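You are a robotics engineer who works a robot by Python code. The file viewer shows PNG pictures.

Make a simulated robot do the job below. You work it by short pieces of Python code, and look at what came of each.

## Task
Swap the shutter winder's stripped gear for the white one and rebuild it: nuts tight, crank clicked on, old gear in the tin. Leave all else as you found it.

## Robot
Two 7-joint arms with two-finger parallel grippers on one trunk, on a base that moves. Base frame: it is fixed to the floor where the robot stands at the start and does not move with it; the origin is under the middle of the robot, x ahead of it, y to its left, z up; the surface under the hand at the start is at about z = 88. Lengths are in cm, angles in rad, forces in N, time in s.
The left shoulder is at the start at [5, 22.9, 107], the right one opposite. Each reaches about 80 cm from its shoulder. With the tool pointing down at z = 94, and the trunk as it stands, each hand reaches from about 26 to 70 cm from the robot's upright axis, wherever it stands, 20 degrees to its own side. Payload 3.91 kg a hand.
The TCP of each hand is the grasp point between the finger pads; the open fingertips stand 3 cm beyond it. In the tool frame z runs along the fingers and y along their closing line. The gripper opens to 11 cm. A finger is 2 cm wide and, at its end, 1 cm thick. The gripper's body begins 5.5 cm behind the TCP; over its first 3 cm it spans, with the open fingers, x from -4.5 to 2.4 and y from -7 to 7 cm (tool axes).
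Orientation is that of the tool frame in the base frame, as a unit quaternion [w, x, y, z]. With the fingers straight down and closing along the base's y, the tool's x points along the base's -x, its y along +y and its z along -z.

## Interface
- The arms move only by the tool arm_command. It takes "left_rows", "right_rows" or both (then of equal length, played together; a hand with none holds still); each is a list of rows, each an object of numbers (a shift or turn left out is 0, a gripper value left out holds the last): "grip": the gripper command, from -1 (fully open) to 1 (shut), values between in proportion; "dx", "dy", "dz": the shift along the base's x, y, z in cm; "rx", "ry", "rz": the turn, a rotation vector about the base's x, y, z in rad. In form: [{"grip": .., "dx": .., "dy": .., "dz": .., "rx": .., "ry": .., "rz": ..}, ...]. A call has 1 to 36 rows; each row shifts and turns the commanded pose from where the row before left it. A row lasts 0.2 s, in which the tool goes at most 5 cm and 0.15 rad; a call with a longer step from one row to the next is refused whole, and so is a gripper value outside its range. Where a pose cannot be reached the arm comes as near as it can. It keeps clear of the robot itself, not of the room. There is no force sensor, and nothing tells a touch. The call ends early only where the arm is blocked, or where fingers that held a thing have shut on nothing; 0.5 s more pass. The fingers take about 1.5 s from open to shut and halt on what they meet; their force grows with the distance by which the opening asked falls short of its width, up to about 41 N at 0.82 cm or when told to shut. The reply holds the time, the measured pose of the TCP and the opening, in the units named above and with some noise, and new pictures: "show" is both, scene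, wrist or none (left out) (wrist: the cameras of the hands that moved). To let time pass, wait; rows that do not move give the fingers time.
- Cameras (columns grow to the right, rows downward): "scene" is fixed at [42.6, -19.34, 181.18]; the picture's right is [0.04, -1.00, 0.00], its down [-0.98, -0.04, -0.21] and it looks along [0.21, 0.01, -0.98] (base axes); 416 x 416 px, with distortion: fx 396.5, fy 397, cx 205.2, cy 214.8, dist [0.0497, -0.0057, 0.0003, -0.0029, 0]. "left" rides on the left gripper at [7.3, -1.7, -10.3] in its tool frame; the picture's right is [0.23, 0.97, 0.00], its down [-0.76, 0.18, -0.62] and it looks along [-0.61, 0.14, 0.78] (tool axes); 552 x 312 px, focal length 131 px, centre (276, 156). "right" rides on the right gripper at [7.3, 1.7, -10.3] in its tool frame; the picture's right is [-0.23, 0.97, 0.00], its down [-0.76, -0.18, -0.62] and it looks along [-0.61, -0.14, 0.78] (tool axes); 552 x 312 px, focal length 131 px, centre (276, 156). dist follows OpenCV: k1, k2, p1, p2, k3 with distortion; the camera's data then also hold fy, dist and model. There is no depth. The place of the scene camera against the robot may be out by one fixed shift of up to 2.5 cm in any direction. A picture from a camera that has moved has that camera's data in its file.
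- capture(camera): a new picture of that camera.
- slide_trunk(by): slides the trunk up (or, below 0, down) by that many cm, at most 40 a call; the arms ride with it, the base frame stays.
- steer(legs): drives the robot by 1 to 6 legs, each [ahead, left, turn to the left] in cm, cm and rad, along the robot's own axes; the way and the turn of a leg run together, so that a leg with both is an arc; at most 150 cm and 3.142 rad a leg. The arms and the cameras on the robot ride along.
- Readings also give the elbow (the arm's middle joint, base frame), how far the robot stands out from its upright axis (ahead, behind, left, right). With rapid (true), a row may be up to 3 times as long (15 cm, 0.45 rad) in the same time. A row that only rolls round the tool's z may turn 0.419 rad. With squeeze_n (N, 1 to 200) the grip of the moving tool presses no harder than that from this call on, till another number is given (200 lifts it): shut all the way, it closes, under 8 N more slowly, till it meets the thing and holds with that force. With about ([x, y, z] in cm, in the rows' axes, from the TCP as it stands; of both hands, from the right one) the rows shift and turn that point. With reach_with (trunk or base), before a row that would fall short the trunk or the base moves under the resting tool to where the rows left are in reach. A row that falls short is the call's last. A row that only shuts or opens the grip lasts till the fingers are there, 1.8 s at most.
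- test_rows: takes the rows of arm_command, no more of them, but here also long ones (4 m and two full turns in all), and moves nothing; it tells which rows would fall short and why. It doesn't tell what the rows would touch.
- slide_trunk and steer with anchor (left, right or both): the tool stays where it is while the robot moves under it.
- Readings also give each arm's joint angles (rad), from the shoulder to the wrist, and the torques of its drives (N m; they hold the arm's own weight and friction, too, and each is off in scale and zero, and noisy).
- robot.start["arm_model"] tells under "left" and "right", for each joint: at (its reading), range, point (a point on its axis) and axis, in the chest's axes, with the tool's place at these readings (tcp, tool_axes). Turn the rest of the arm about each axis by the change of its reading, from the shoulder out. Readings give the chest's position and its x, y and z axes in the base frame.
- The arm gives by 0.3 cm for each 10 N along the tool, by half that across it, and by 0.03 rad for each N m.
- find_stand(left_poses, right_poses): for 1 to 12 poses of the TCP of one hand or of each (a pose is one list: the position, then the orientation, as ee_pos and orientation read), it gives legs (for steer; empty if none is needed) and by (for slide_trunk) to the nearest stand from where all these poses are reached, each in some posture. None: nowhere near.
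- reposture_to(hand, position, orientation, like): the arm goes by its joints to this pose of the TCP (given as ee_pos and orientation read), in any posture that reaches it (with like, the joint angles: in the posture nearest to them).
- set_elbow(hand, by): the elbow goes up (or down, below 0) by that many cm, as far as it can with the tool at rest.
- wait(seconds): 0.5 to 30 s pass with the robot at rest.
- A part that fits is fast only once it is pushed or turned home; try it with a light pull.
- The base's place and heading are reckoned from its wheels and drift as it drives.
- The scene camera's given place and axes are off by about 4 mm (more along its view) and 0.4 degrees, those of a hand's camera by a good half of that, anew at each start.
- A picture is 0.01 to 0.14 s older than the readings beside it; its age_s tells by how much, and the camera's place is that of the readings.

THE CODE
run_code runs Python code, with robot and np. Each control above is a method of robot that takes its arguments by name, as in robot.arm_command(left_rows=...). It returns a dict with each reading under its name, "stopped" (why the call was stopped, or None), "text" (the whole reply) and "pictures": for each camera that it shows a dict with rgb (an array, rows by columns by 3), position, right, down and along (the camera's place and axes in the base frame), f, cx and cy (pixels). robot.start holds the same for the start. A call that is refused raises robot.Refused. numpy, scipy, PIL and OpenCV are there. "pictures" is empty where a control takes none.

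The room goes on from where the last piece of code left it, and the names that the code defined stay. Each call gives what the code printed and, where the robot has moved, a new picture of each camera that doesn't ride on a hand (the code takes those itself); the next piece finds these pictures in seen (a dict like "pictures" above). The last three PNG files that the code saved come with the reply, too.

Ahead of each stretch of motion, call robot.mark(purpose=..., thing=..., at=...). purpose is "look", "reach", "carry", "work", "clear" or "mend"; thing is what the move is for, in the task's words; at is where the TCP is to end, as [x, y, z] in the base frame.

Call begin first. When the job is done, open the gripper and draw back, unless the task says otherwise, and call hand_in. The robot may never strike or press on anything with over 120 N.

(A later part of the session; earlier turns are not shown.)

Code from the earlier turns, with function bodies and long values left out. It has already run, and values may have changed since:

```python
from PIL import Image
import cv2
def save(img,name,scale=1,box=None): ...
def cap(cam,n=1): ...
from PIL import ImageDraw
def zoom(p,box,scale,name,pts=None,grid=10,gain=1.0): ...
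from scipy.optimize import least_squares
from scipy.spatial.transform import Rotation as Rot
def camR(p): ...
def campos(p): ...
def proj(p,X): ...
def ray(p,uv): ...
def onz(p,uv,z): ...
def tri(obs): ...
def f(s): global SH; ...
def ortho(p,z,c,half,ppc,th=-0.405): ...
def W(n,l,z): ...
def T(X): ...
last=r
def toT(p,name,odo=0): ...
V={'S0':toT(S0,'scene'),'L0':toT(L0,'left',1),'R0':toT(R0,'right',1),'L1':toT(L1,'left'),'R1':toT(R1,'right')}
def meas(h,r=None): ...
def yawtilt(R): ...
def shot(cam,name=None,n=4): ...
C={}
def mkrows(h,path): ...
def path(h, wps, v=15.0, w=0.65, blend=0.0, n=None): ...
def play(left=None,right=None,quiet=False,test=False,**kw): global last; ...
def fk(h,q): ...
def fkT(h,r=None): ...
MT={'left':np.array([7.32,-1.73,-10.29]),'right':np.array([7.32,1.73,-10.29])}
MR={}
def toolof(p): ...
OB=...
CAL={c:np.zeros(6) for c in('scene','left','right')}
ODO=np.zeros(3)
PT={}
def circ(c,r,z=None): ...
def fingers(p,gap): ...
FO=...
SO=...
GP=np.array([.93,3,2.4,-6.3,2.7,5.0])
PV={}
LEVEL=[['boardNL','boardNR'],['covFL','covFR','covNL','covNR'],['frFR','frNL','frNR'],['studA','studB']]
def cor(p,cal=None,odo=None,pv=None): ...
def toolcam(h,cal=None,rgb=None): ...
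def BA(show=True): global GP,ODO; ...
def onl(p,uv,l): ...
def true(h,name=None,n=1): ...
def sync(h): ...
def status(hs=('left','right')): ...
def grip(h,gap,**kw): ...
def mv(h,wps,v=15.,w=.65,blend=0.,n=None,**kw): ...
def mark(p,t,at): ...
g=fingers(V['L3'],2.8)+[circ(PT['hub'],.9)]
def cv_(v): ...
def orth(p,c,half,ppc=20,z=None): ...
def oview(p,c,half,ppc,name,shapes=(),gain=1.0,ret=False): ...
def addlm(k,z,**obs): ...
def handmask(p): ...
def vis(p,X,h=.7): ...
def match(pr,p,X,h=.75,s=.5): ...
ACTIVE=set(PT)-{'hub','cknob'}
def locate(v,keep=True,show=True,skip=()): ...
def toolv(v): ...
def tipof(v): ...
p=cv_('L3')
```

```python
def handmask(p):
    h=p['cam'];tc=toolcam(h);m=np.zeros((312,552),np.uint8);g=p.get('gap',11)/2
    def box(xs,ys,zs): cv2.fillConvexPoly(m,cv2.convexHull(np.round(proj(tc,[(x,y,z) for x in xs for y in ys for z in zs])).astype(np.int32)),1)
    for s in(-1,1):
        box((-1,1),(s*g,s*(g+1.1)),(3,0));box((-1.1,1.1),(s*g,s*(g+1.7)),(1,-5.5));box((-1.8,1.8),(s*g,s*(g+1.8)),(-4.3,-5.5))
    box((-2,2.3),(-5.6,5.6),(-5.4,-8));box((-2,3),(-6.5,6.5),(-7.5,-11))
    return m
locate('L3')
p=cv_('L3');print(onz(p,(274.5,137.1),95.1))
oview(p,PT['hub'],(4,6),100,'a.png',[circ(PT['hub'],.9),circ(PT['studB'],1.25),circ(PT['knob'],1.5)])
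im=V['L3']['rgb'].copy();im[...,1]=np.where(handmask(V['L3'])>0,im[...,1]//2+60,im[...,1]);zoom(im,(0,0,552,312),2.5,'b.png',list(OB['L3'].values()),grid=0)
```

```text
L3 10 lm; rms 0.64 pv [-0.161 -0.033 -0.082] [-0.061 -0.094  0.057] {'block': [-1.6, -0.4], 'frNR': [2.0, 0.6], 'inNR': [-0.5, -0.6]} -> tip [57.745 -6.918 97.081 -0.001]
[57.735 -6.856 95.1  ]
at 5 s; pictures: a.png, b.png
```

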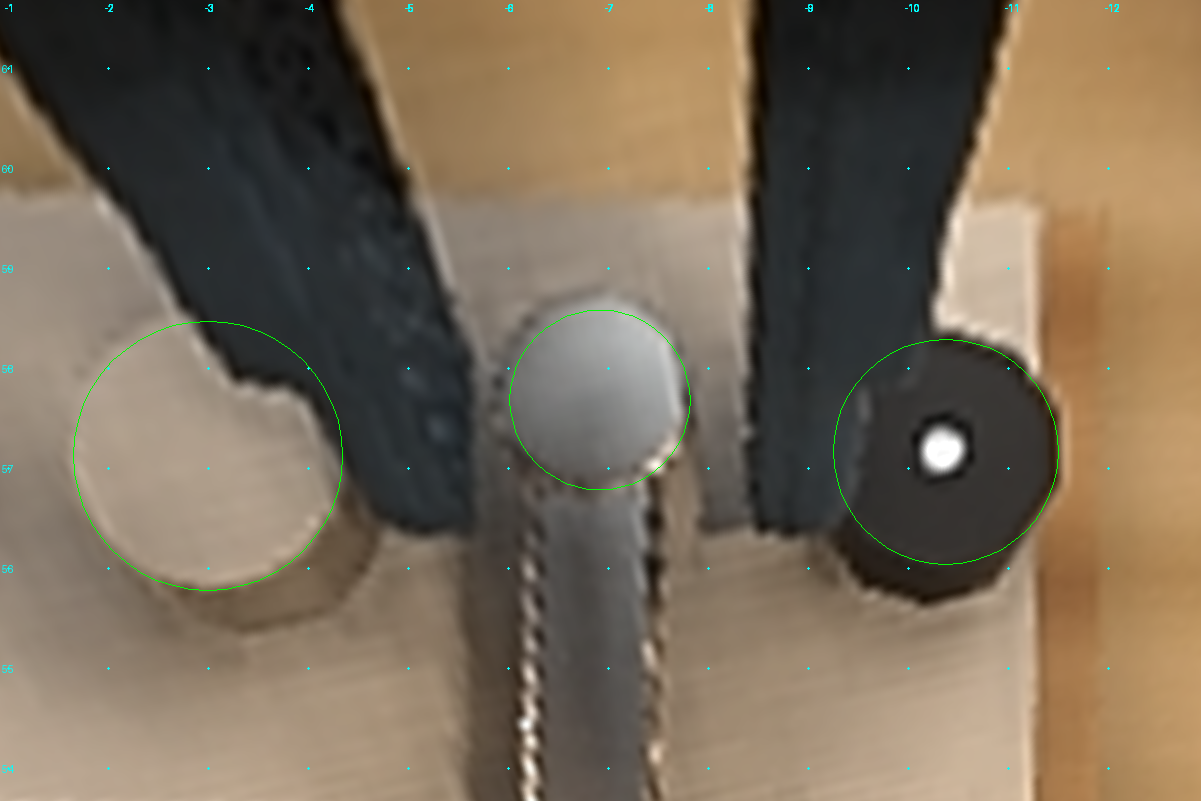

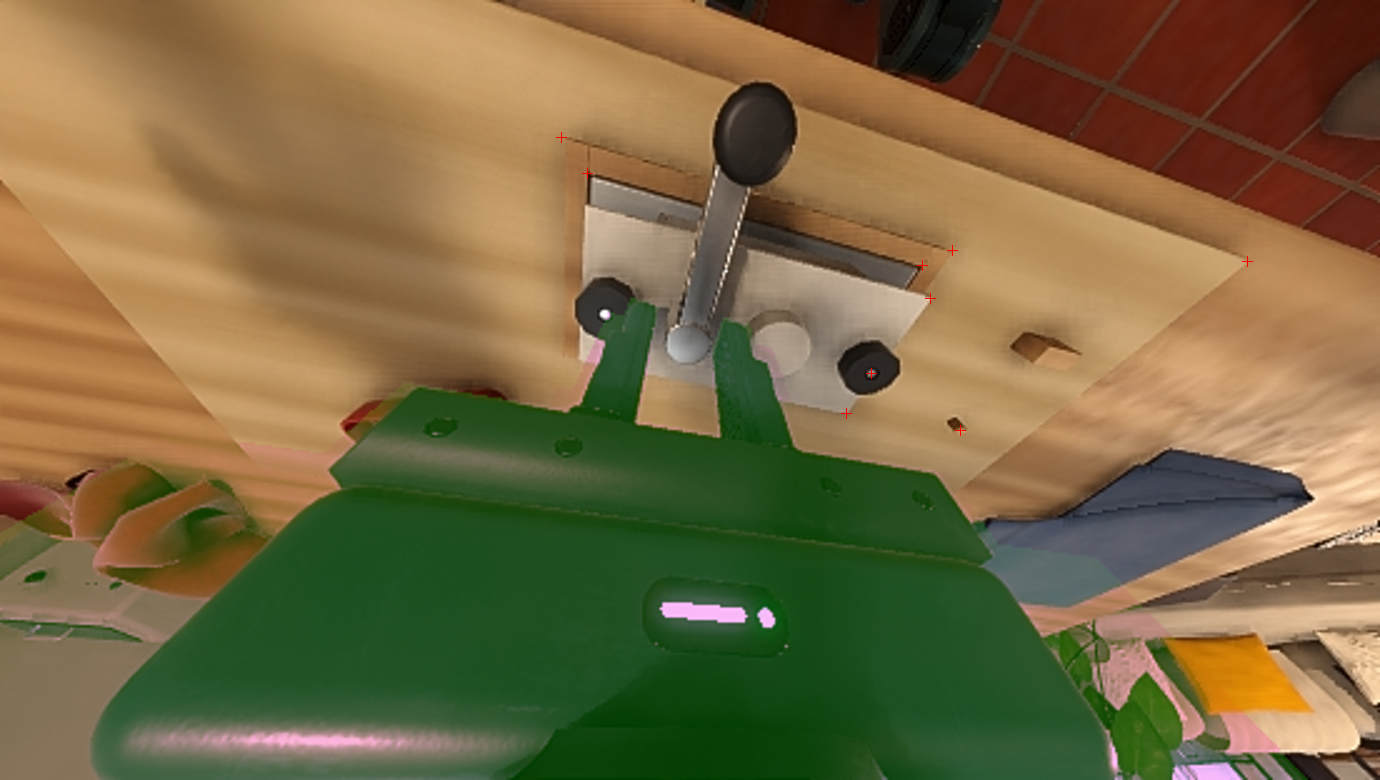

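```python
q=np.array([57.8,-6.87,96.68,-0.004,2.8]);q2=q.copy();q2[4]=0
play(left=[q,q2])
shot('left','L4');shot('right','R4');locate('L4')
mark('work','crank',(57.8,-6.87,99.5))
mv('left',[(None,None,97.5)],v=1.2)
shot('left','L5');shot('right','R5');locate('L5',keep=False)
def side(names,box,scale,name,cols=2,gain=1.0,grid=10,shapes=None):
    ims=[]
    for k in names:
        p=cv_(k);zoom(p,box,scale,'/tmp/_t.png',None if shapes is None else [proj(p,s) for s in shapes],grid=grid,gain=gain);im=Image.open('/tmp/_t.png').copy();ImageDraw.Draw(im).text((30,25),k,fill=(255,255,0));ims.append(im)
    tile(ims,name,cols)
def tile(ims,name,cols=2):
    w,h=max(i.width for i in ims),max(i.height for i in ims);o=Image.new('RGB',(w*min(cols,len(ims)),h*((len(ims)+cols-1)//cols)))
    for i,im in enumerate(ims): o.paste(im,(w*(i%cols),h*(i//cols)))
    o.save(name)
side(['R4','R5'],(375,15,552,150),4.2,'a.png')
side(['L4','L5'],(215,25,385,175),4.3,'b.png')
```

```text
left cmd [57.8   -6.87  96.68  -0.004  0.   ] true [57.948 -6.837 96.923 -0.002] err [0.148 0.033 0.243 0.002] tilt [ 0.002 -0.006] gap 1.93 
   q [1.777, -0.155, -1.529, 1.229, -1.382, 1.641, -1.73] tau [9.69, 1.0, 3.67, -0.19, 0.09, 0.2, 0.14]
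t 6.1 stopped None
L4 11 lm; rms 0.27 pv [-0.06  -0.079 -0.224] [ 0.    -0.012  0.082] {'covFR': [-0.7, -0.1]} -> tip [57.766 -6.941 97.049 -0.001]
left cmd [57.8   -6.87  97.5   -0.004  0.   ] true [57.756 -6.963 97.381 -0.006] err [-0.044 -0.093 -0.119 -0.002] tilt [0.001 0.   ] gap 1.87 
   q [1.785, -0.161, -1.525, 1.222, -1.377, 1.651, -1.733] tau [14.53, 1.74, 6.99, -1.38, 0.2, 0.03, 0.1]
t 7.4 stopped None
L5 11 lm; rms 0.49 pv [ 0.069 -0.01  -0.073] [ 0.024 -0.03   0.126] {'covFR': [-1.0, -0.1], 'frNR': [1.6, 1.0]} -> tip [57.694 -6.905 97.435 -0.004]
at 7 s; pictures: scene, a.png, _t.png, b.png
```

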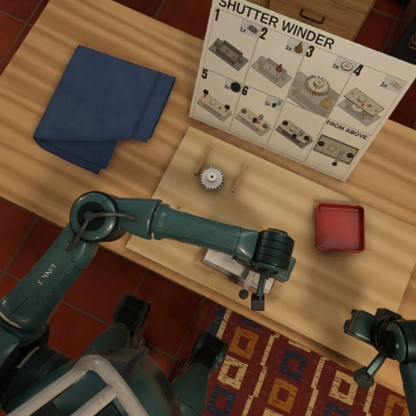

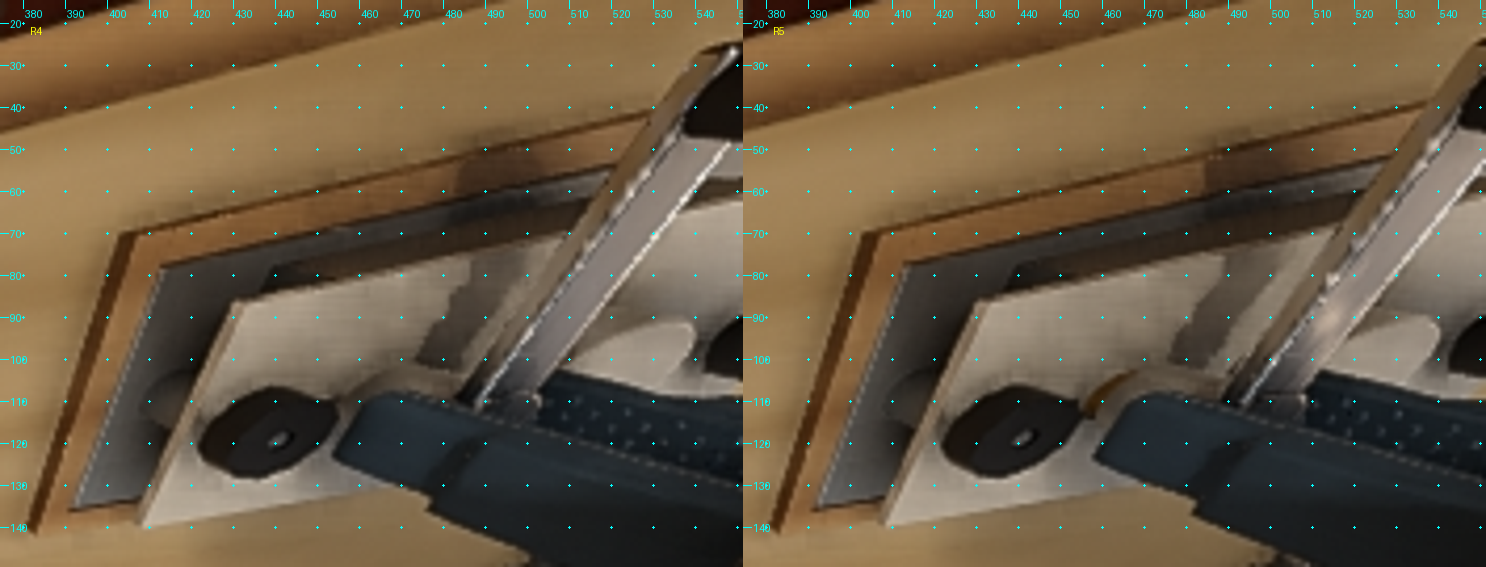

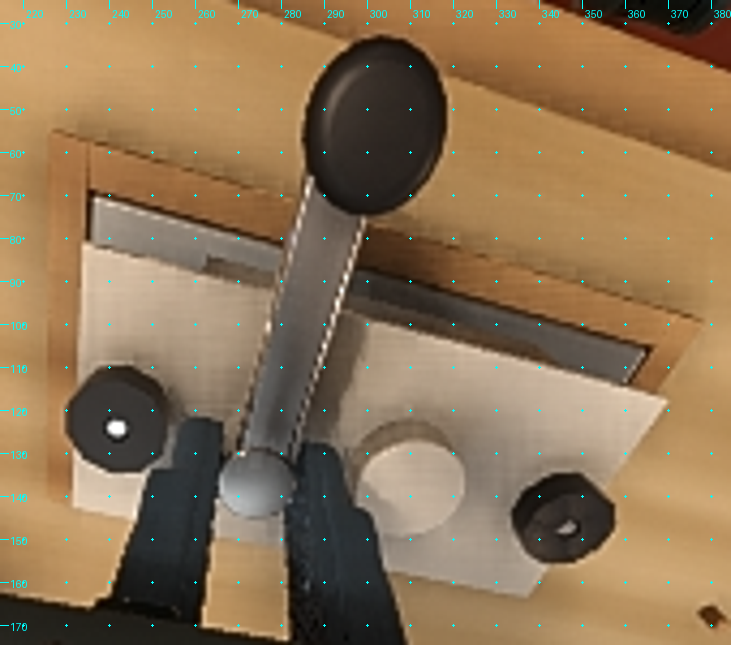

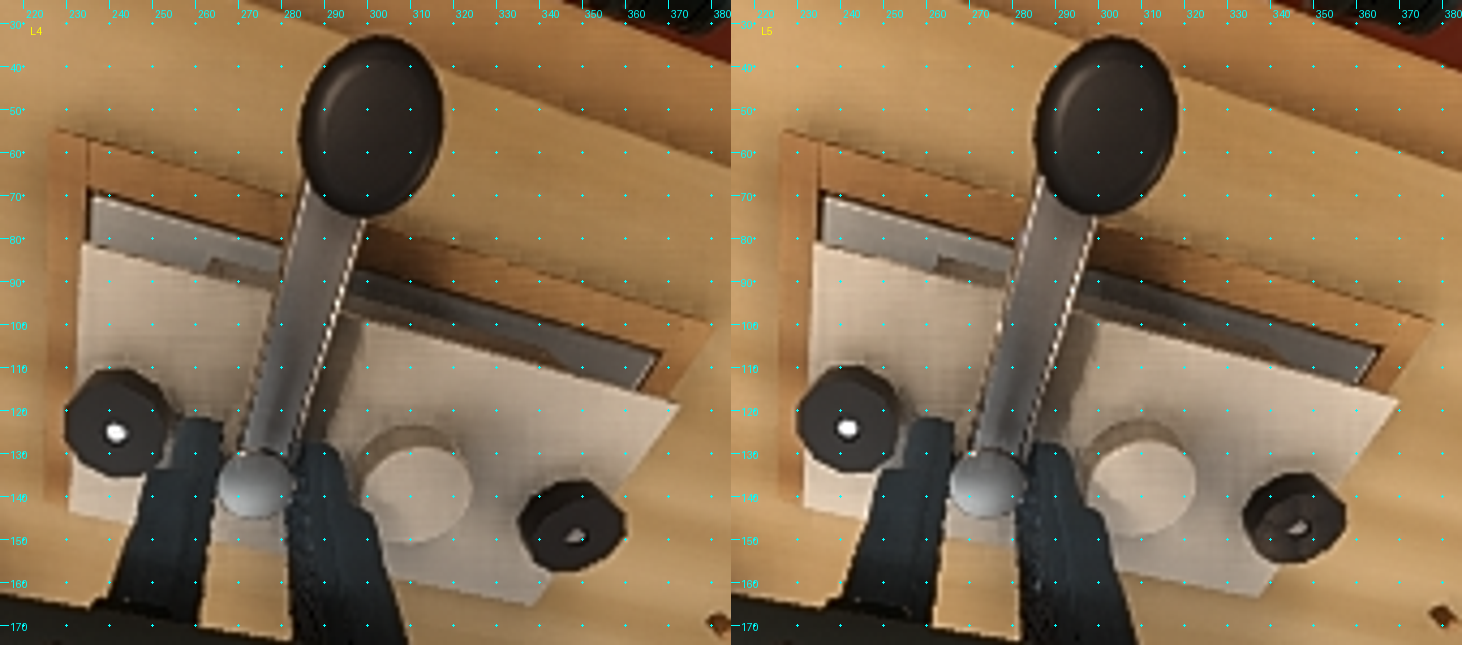

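```python
import io
def side(names,box,scale,name,cols=2,gain=1.0,grid=10,shapes=None):
    ims=[]
    for k in names:
        p=cv_(k);zoom(p,box,scale,'/tmp/_t.bmp',None if shapes is None else [proj(p,s) for s in shapes],grid=grid,gain=gain);im=Image.open('/tmp/_t.bmp').copy();ImageDraw.Draw(im).text((30,25),k,fill=(255,255,0));ims.append(im)
    tile(ims,name,cols)
mv('left',[(None,None,98.2)],v=1.5)
shot('left','L6');shot('right','R6');locate('L6',keep=False)
side(['R5','R6'],(375,15,552,150),4.2,'a.png')
side(['L5','L6'],(215,25,385,175),4.3,'b.png')
```

```text
left cmd [57.8   -6.87  98.2   -0.004  0.   ] true [57.661 -6.838 97.999 -0.002] err [-0.139  0.032 -0.201  0.002] tilt [ 0.    -0.001] gap 1.87 
   q [1.796, -0.162, -1.517, 1.211, -1.37, 1.663, -1.737] tau [14.52, 1.27, 6.25, -1.74, 0.09, 0.04, 0.02]
t 8.4 stopped None
L6 11 lm; rms 0.31 pv [-0.103  0.089 -0.064] [0.112 0.025 0.004] {'covFR': [-0.9, -0.0], 'frNR': [0.8, 0.5]} -> tip [57.739 -6.932 98.118 -0.002]
at 8 s; pictures: scene, a.png, b.png
```

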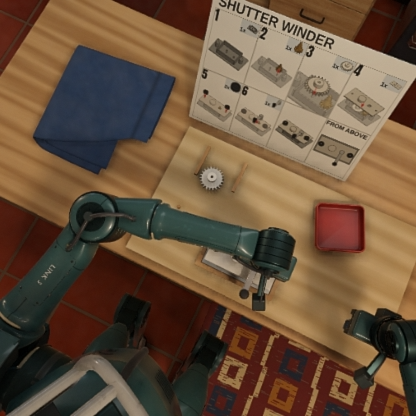

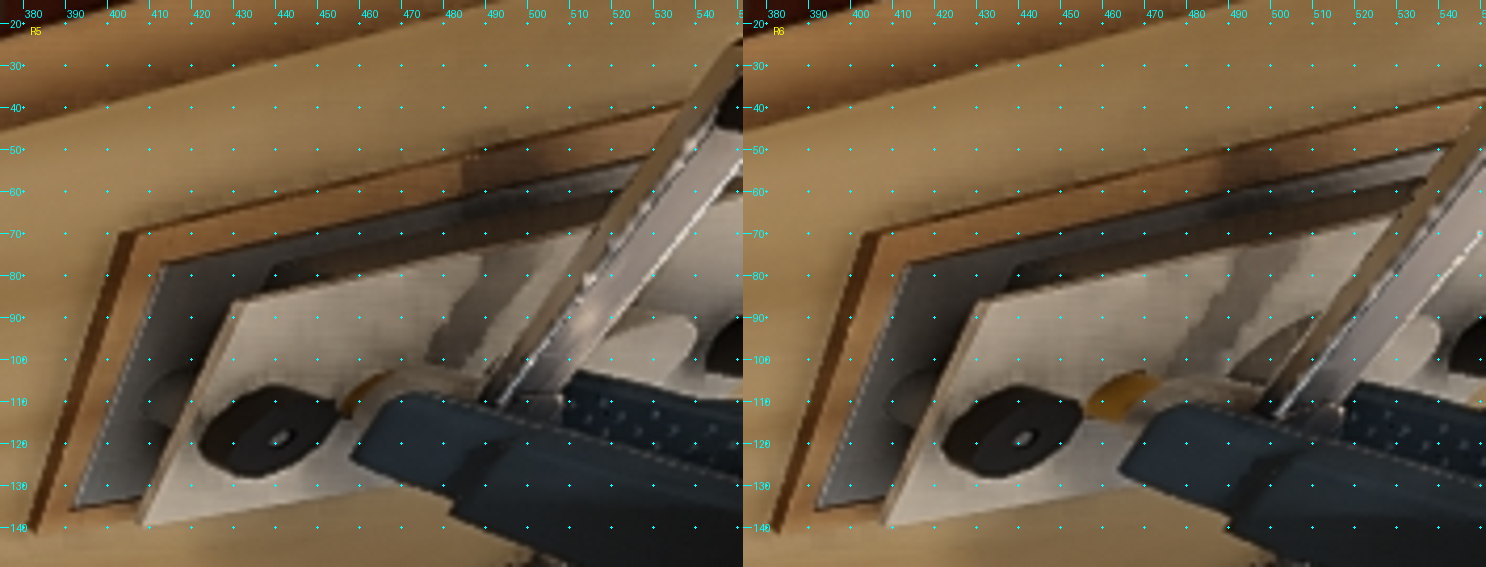

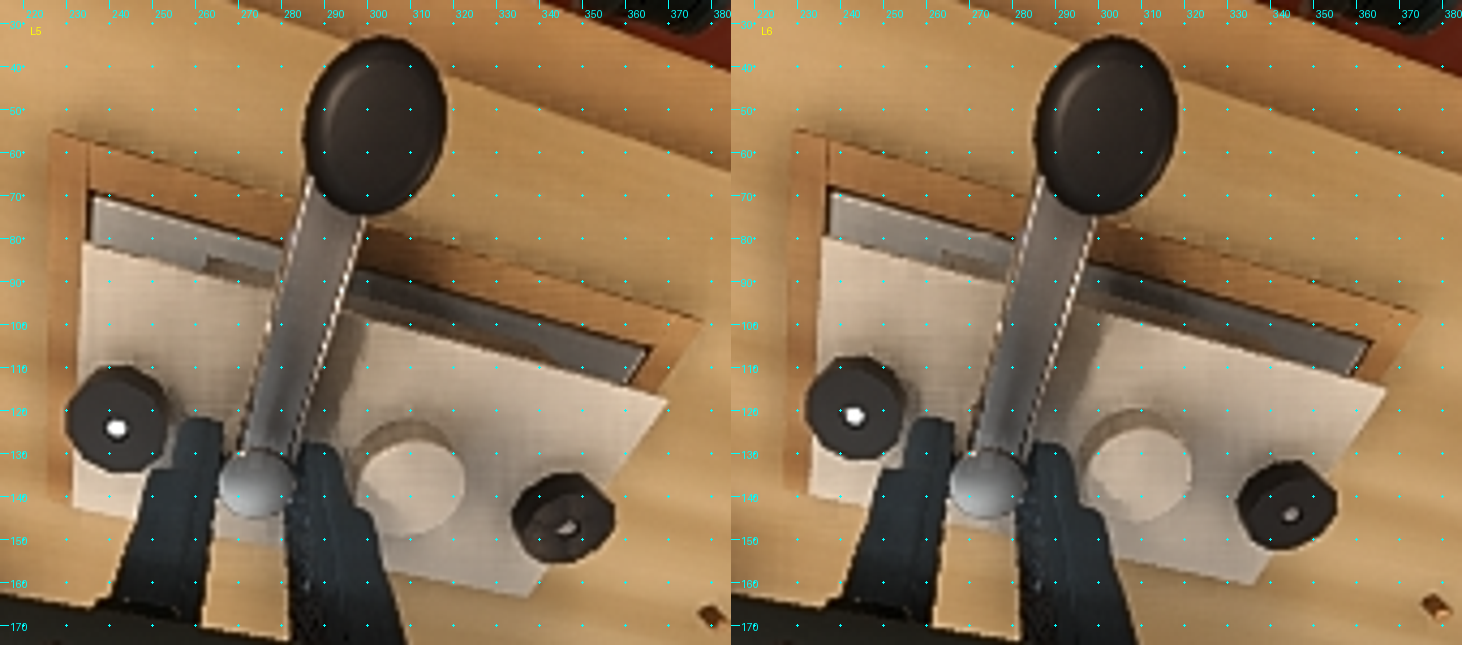

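```python
mv('left',[(None,None,99.9)],v=4)
shot('left','L7');shot('right','R7',8);locate('L7');locate('R7')
zoom(V['R7'],(440,75,552,140),13,'a.png',gain=1.3)
zoom(V['L7'],(235,25,335,150),9,'b.png')
```

```text
left cmd [57.8   -6.87  99.9   -0.004  0.   ] true [57.721 -6.778 99.906 -0.004] err [-0.079  0.092  0.006  0.   ] tilt [ 0.001 -0.001] gap 1.87 
   q [1.824, -0.168, -1.494, 1.192, -1.351, 1.691, -1.745] tau [14.23, 0.86, 6.21, -1.37, 0.17, 0.09, 0.08]
t 9.5 stopped None
L7 11 lm; rms 0.49 pv [-0.107 -0.036 -0.038] [0.014 0.007 0.102] {'block': [0.7, 0.3], 'covFR': [-0.8, -0.0], 'frNL': [-1.8, -0.5]} -> tip [57.7   -6.9   99.916 -0.002]
R7 8 lm; rms 0.18 pv [-0.144 -0.026 -0.032] [-0.003 -0.011 -0.093] {} -> tip [ 53.958 -31.107  99.426  -0.002]
at 10 s; pictures: scene, a.png, b.png
```

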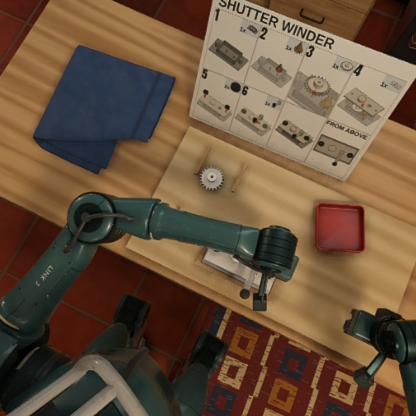

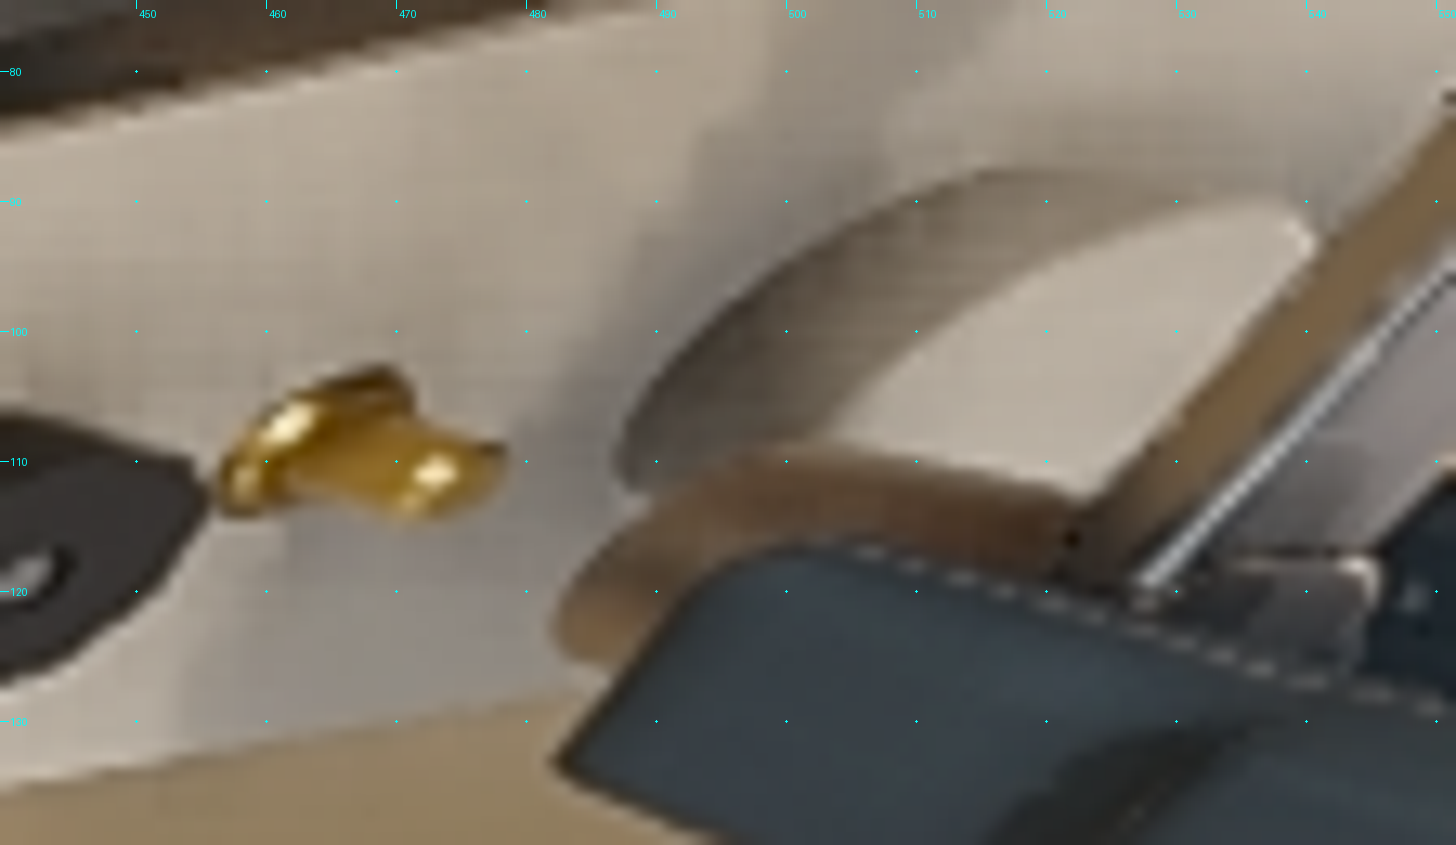

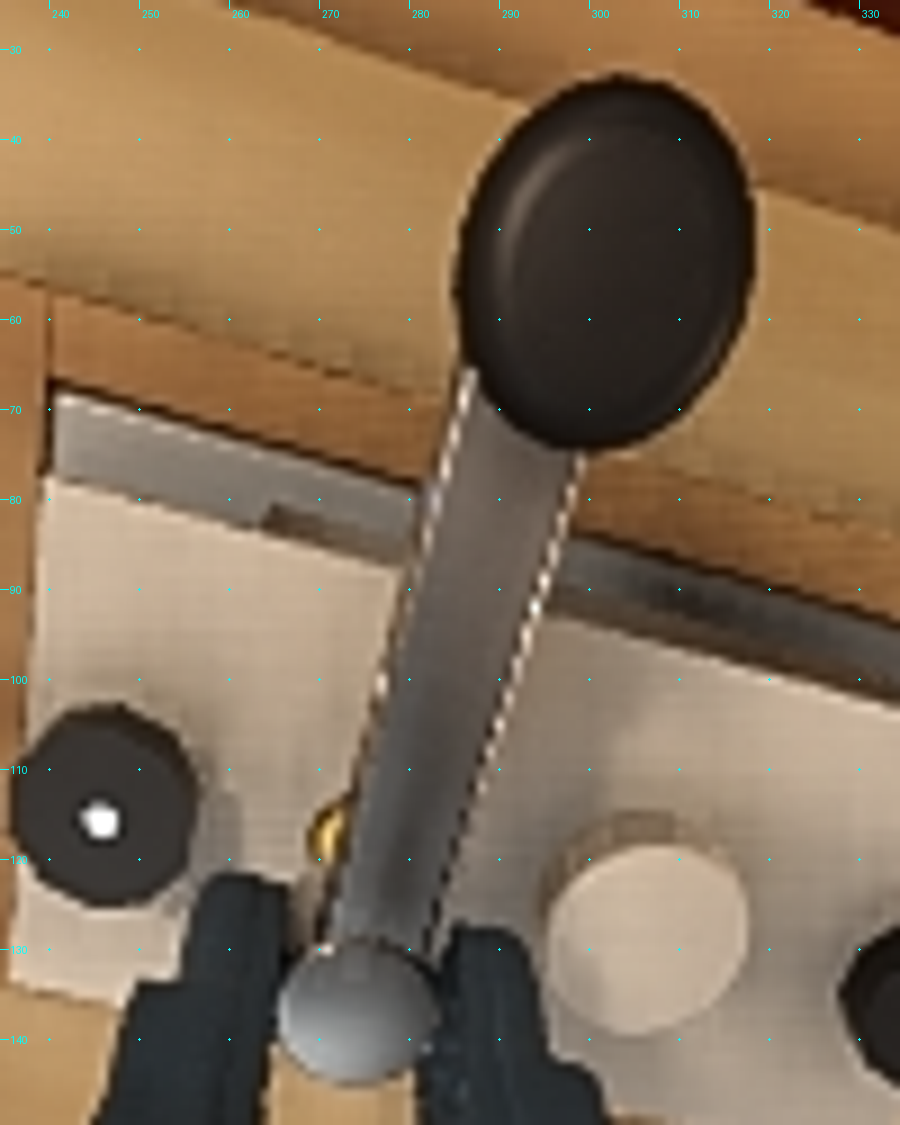

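```python
def fitcirc(p,uvs,c0,r,free=(0,1)):
    # fit a level circle to outline pixels; free: indices of (n,l,z,r)
    x0=np.r_[c0,r];free=list(free)
    def res(y):
        x=x0.copy();x[free]=y
        return [np.linalg.norm(onz(p,uv,x[2])[:2]-x[:2])-x[3] for uv in uvs]
    s=least_squares(res,x0[free]);x=x0.copy();x[free]=s.x;return x,np.round(s.fun,2)
p=cv_('R7')
hb,e=fitcirc(p,[(482,122.5),(483.5,119),(487,115),(491,111.7),(496,109.4),(501,108.4),(484,125.3)],(57.9,-6.9,95.4),.95,(0,2));print('hub bottom',hb,e)
sh,e=fitcirc(p,[(456.3,112),(458,108.5),(461,105.7),(465,103.5),(469,102.7),(471.3,105),(457.5,114.2)],(57.9,-6.9,92.3),.7,(0,1,3));print('shoulder',sh,e)
print('shaft top',onl(p,(473.8,111.7),-6.9))
kb,e=fitcirc(p,[(486.8,110),(489,104.5),(496,97),(505,91.5),(513,88.3),(519,87.6)],(58,-2.4,92.3),1.5,(0,1,3));print('knob base',kb,e)
st=onl(p,(473.8,111.7),-6.9)
X,R=toolv('L7');fg=[]
for s in(-1,1):
    y=s*.95;fg+=[np.array([[1,y,0],[1,y,3],[-1,y,3],[-1,y,0]])@R.T+X,np.array([[1,y,3],[1,y+s,3],[-1,y+s,3],[-1,y,3]])@R.T+X]
zoom(p,(440,75,552,140),13,'a.png',[proj(p,x) for x in [circ(hb,.95),circ(sh,sh[3]),circ(st,.4),circ((57.72,-6.88,95.1+2.87),.95)]+fg],gain=1.3)
```

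```text
hub bottom [57.842 -6.9   95.287  0.95 ] [-0.02 -0.06 -0.01  0.07  0.05 -0.01  0.1 ]
shoulder [57.961 -6.846 92.3    0.751] [-0.02 -0.01  0.01  0.01 -0.   -0.01  0.02]
shaft top [57.937 -6.9   93.472]
knob base [58.    -2.484 92.3    1.529] [ 0.01 -0.02  0.03 -0.01 -0.01  0.  ]
at 10 s; pictures: a.png
```

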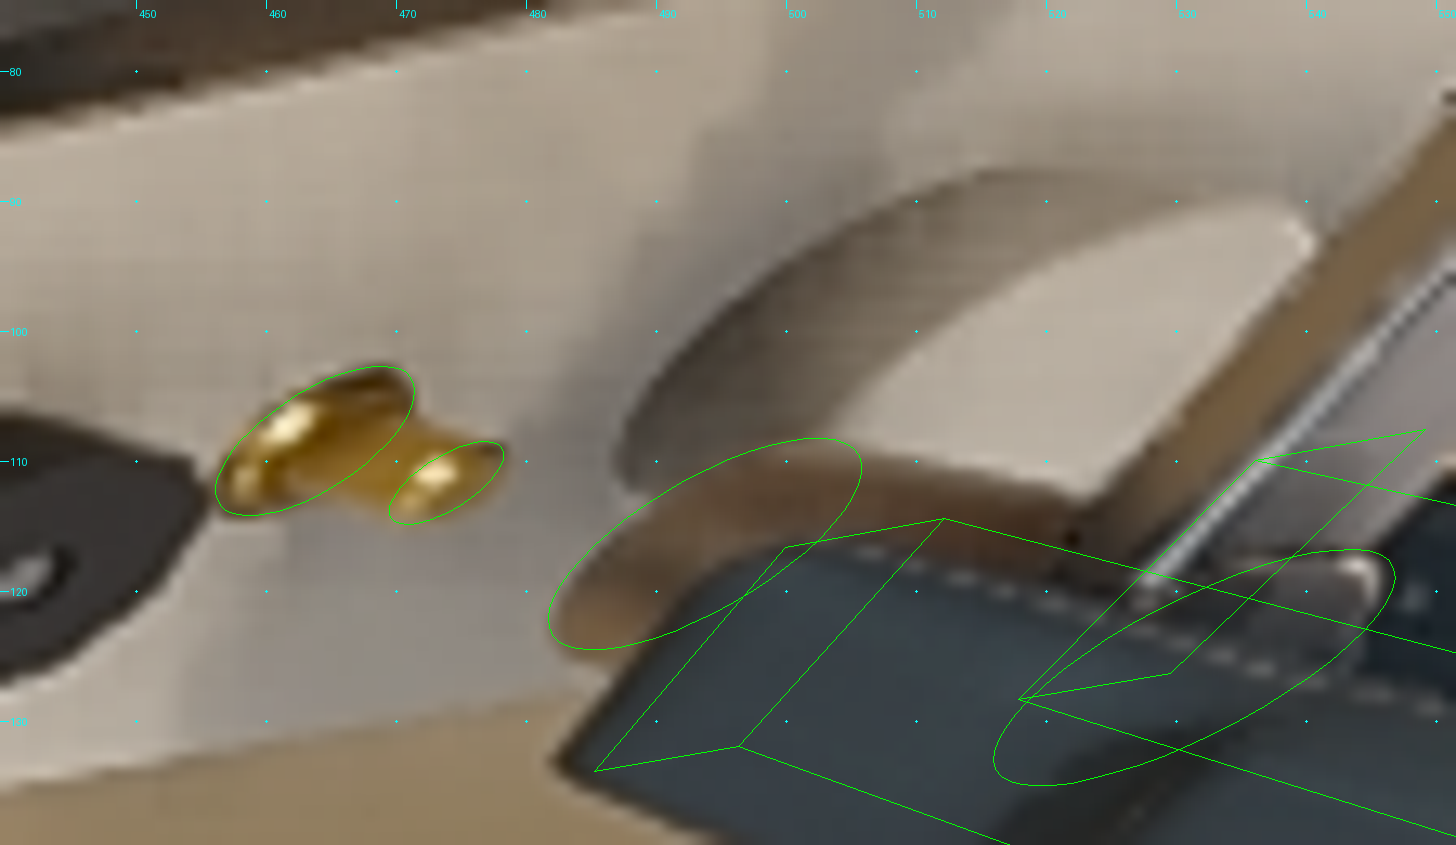

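```python
PT['shaft']=np.array([57.94,-6.87,93.5])
mark('carry','crank',(63.02,14.85,93.7))
pl=path('left',[(60.5,3.5,99.9),(62.4,11.3,97.3,-0.016)],v=14,blend=.15)
pr=path('right',[(57.88,-10.6,98.5,-1.8,3.8)],v=14,w=.68,blend=.12)
play(pl,pr,test=True)
play(pl,pr)
print([l for l in last['text'].split('\n') if 'allow' in l])
shot('left','L8');shot('right','R8',8);locate('L8');locate('R8')
zoom(V['L8'],(130,10,420,190),4.5,'a.png',list(OB['L8'].values()))
zoom(V['R8'],(150,10,400,190),5,'b.png',list(OB['R8'].values()))
oview(cv_('R8'),PT['studB']+[0,1.5,0],(3,4.5),130,'c.png',[circ(PT['studB'],1.25),circ(PT['shaft'],.4)],gain=1.5)
```

```text
every row is in reach
left cmd [62.4   11.3   97.3   -0.016  0.   ] true [62.339 11.195 97.169 -0.014] err [-0.061 -0.105 -0.131  0.002] tilt [0.    0.004] gap 1.87 
   q [1.761, 0.374, -1.527, 1.585, -1.393, 1.684, -1.911] tau [14.49, 0.18, 6.76, -0.51, 0.09, -0.02, 0.08]
right cmd [ 57.88 -10.6   98.5   -1.8    3.8 ] true [ 57.884 -10.641  98.623  -1.798] err [ 0.004 -0.041  0.123  0.002] tilt [-0.    -0.002] gap 3.85 
   q [-0.756, 2.531, 0.885, 1.892, 2.159, -1.274, 2.744] tau [12.68, 1.37, 7.15, -3.1, -0.02, 0.07, -0.08]
t 13.3 stopped None
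["left joints allow a turn about the tool's z of: [1.047, -5.411]", "right joints allow a turn about the tool's z of: [0.175, -5.76]"]
Traceback (most recent call last):
  File "code20", line 9, in <module>
    shot('left','L8');shot('right','R8',8);locate('L8');locate('R8')
                                           ~~~~~~^^^^^^
  File "code14", line 63, in locate
    r=least_squares(res,np.zeros(6),loss='cauchy',f_scale=2.5,x_scale=[.1]*3+[.003]*3);PV[v]=r.x
  File "code14", line 62, in res
    def res(x): return np.r_[(proj(cor(V[v],pv=x),[PT[k] for k in ks])-[ob[k] for k in ks]).ravel()/.3,x/([.1]*3+[.003]*3)]
                              ~~~~^^^^^^^^^^^^^^^^^^^^^^^^^^^^^^^^^^^^
  File "code4", line 11, in proj
    X=np.array(X,float); c=(X-campos(p))@camR(p).T
                            ~^~~~~~~~~~
ValueError: operands could not be broadcast together with shapes (0,) (3,)
at 13 s; pictures: scene
```

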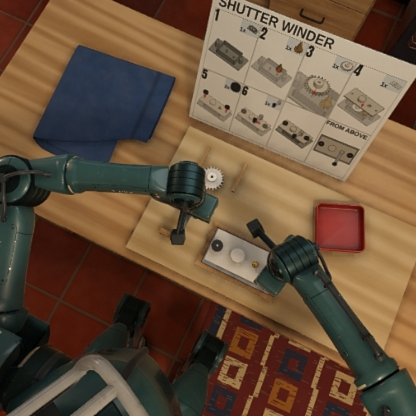

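```python
zoom(V['L8'],(0,0,552,312),2.6,'a.png',[proj(cv_('L8'),PT[k]) for k in ACTIVE],grid=20)
zoom(V['R8'],(150,0,400,190),5,'b.png',[proj(cv_('R8'),PT[k]) for k in ACTIVE])
locate('R8')
oview(cv_('R8'),PT['studB']+[0,1.5,0],(3,4.5),130,'c.png',[circ(PT['studB'],1.25),circ(PT['shaft'],.4)],gain=1.5)
```

```text
Traceback (most recent call last):
  File "code21", line 4, in <module>
    locate('R8')
    ~~~~~~^^^^^^
  File "code14", line 63, in locate
    r=least_squares(res,np.zeros(6),loss='cauchy',f_scale=2.5,x_scale=[.1]*3+[.003]*3);PV[v]=r.x
  File "code14", line 62, in res
    def res(x): return np.r_[(proj(cor(V[v],pv=x),[PT[k] for k in ks])-[ob[k] for k in ks]).ravel()/.3,x/([.1]*3+[.003]*3)]
                              ~~~~^^^^^^^^^^^^^^^^^^^^^^^^^^^^^^^^^^^^
  File "code4", line 11, in proj
    X=np.array(X,float); c=(X-campos(p))@camR(p).T
                            ~^~~~~~~~~~
ValueError: operands could not be broadcast together with shapes (0,) (3,)
at 13 s; pictures: a.png, b.png
```

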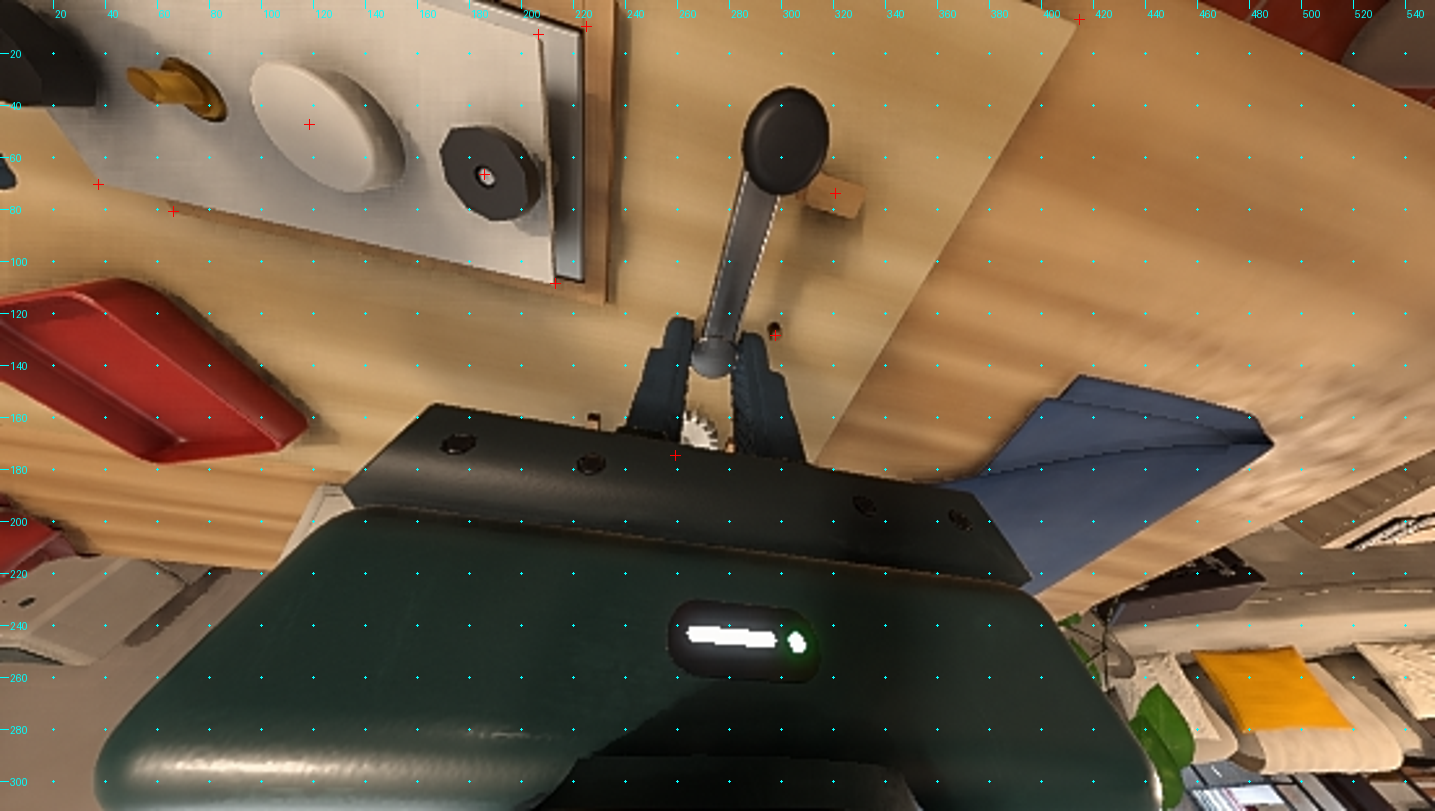

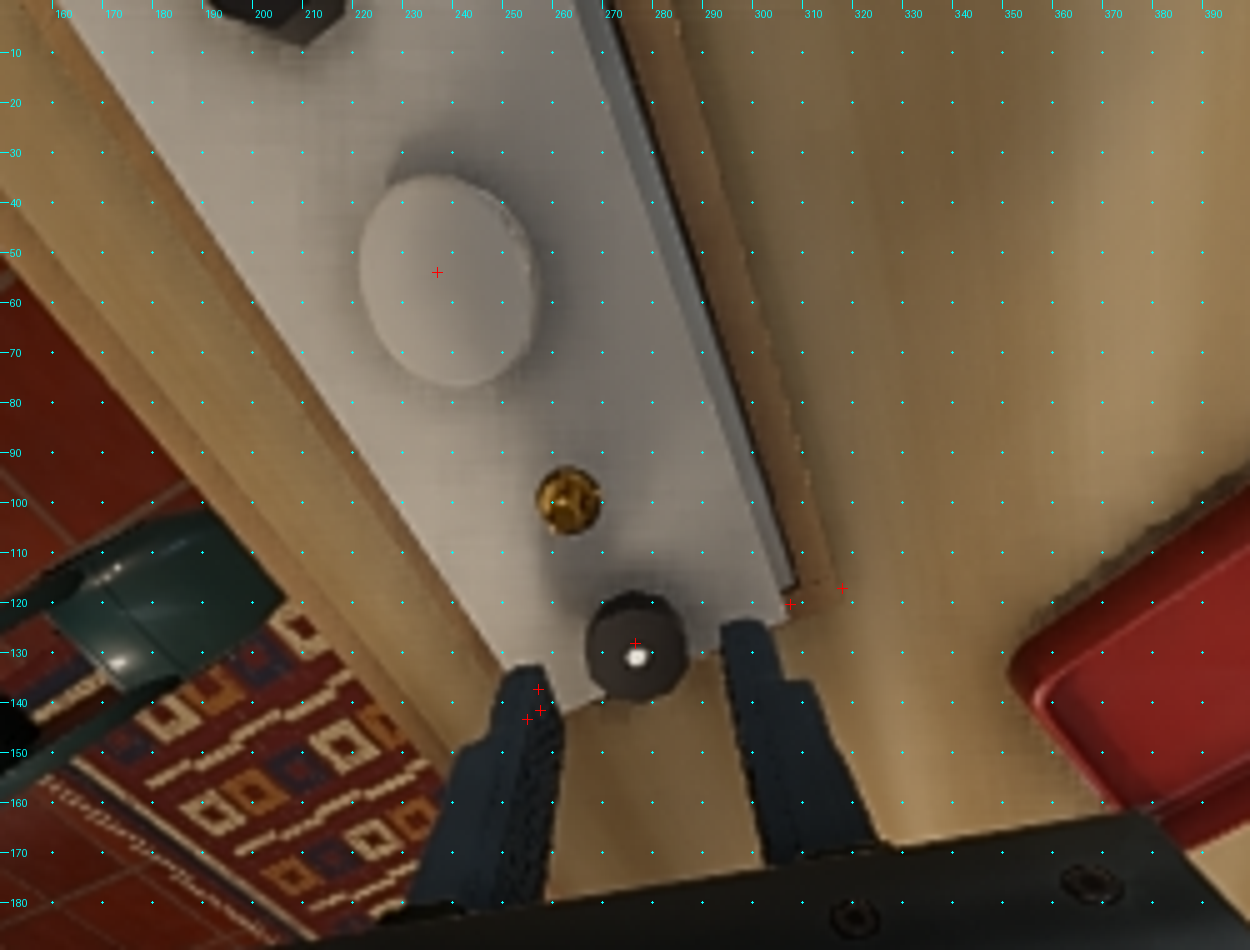

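```python
zoom(V['L8'],(20,0,245,125),6.5,'a.png',gain=1.2)
zoom(V['L8'],(280,0,425,140),8,'b.png',gain=1.2)
zoom(V['R8'],(212,25,330,150),10,'c.png',gain=1.5)
```

```text
at 13 s; pictures: a.png, b.png, c.png
```

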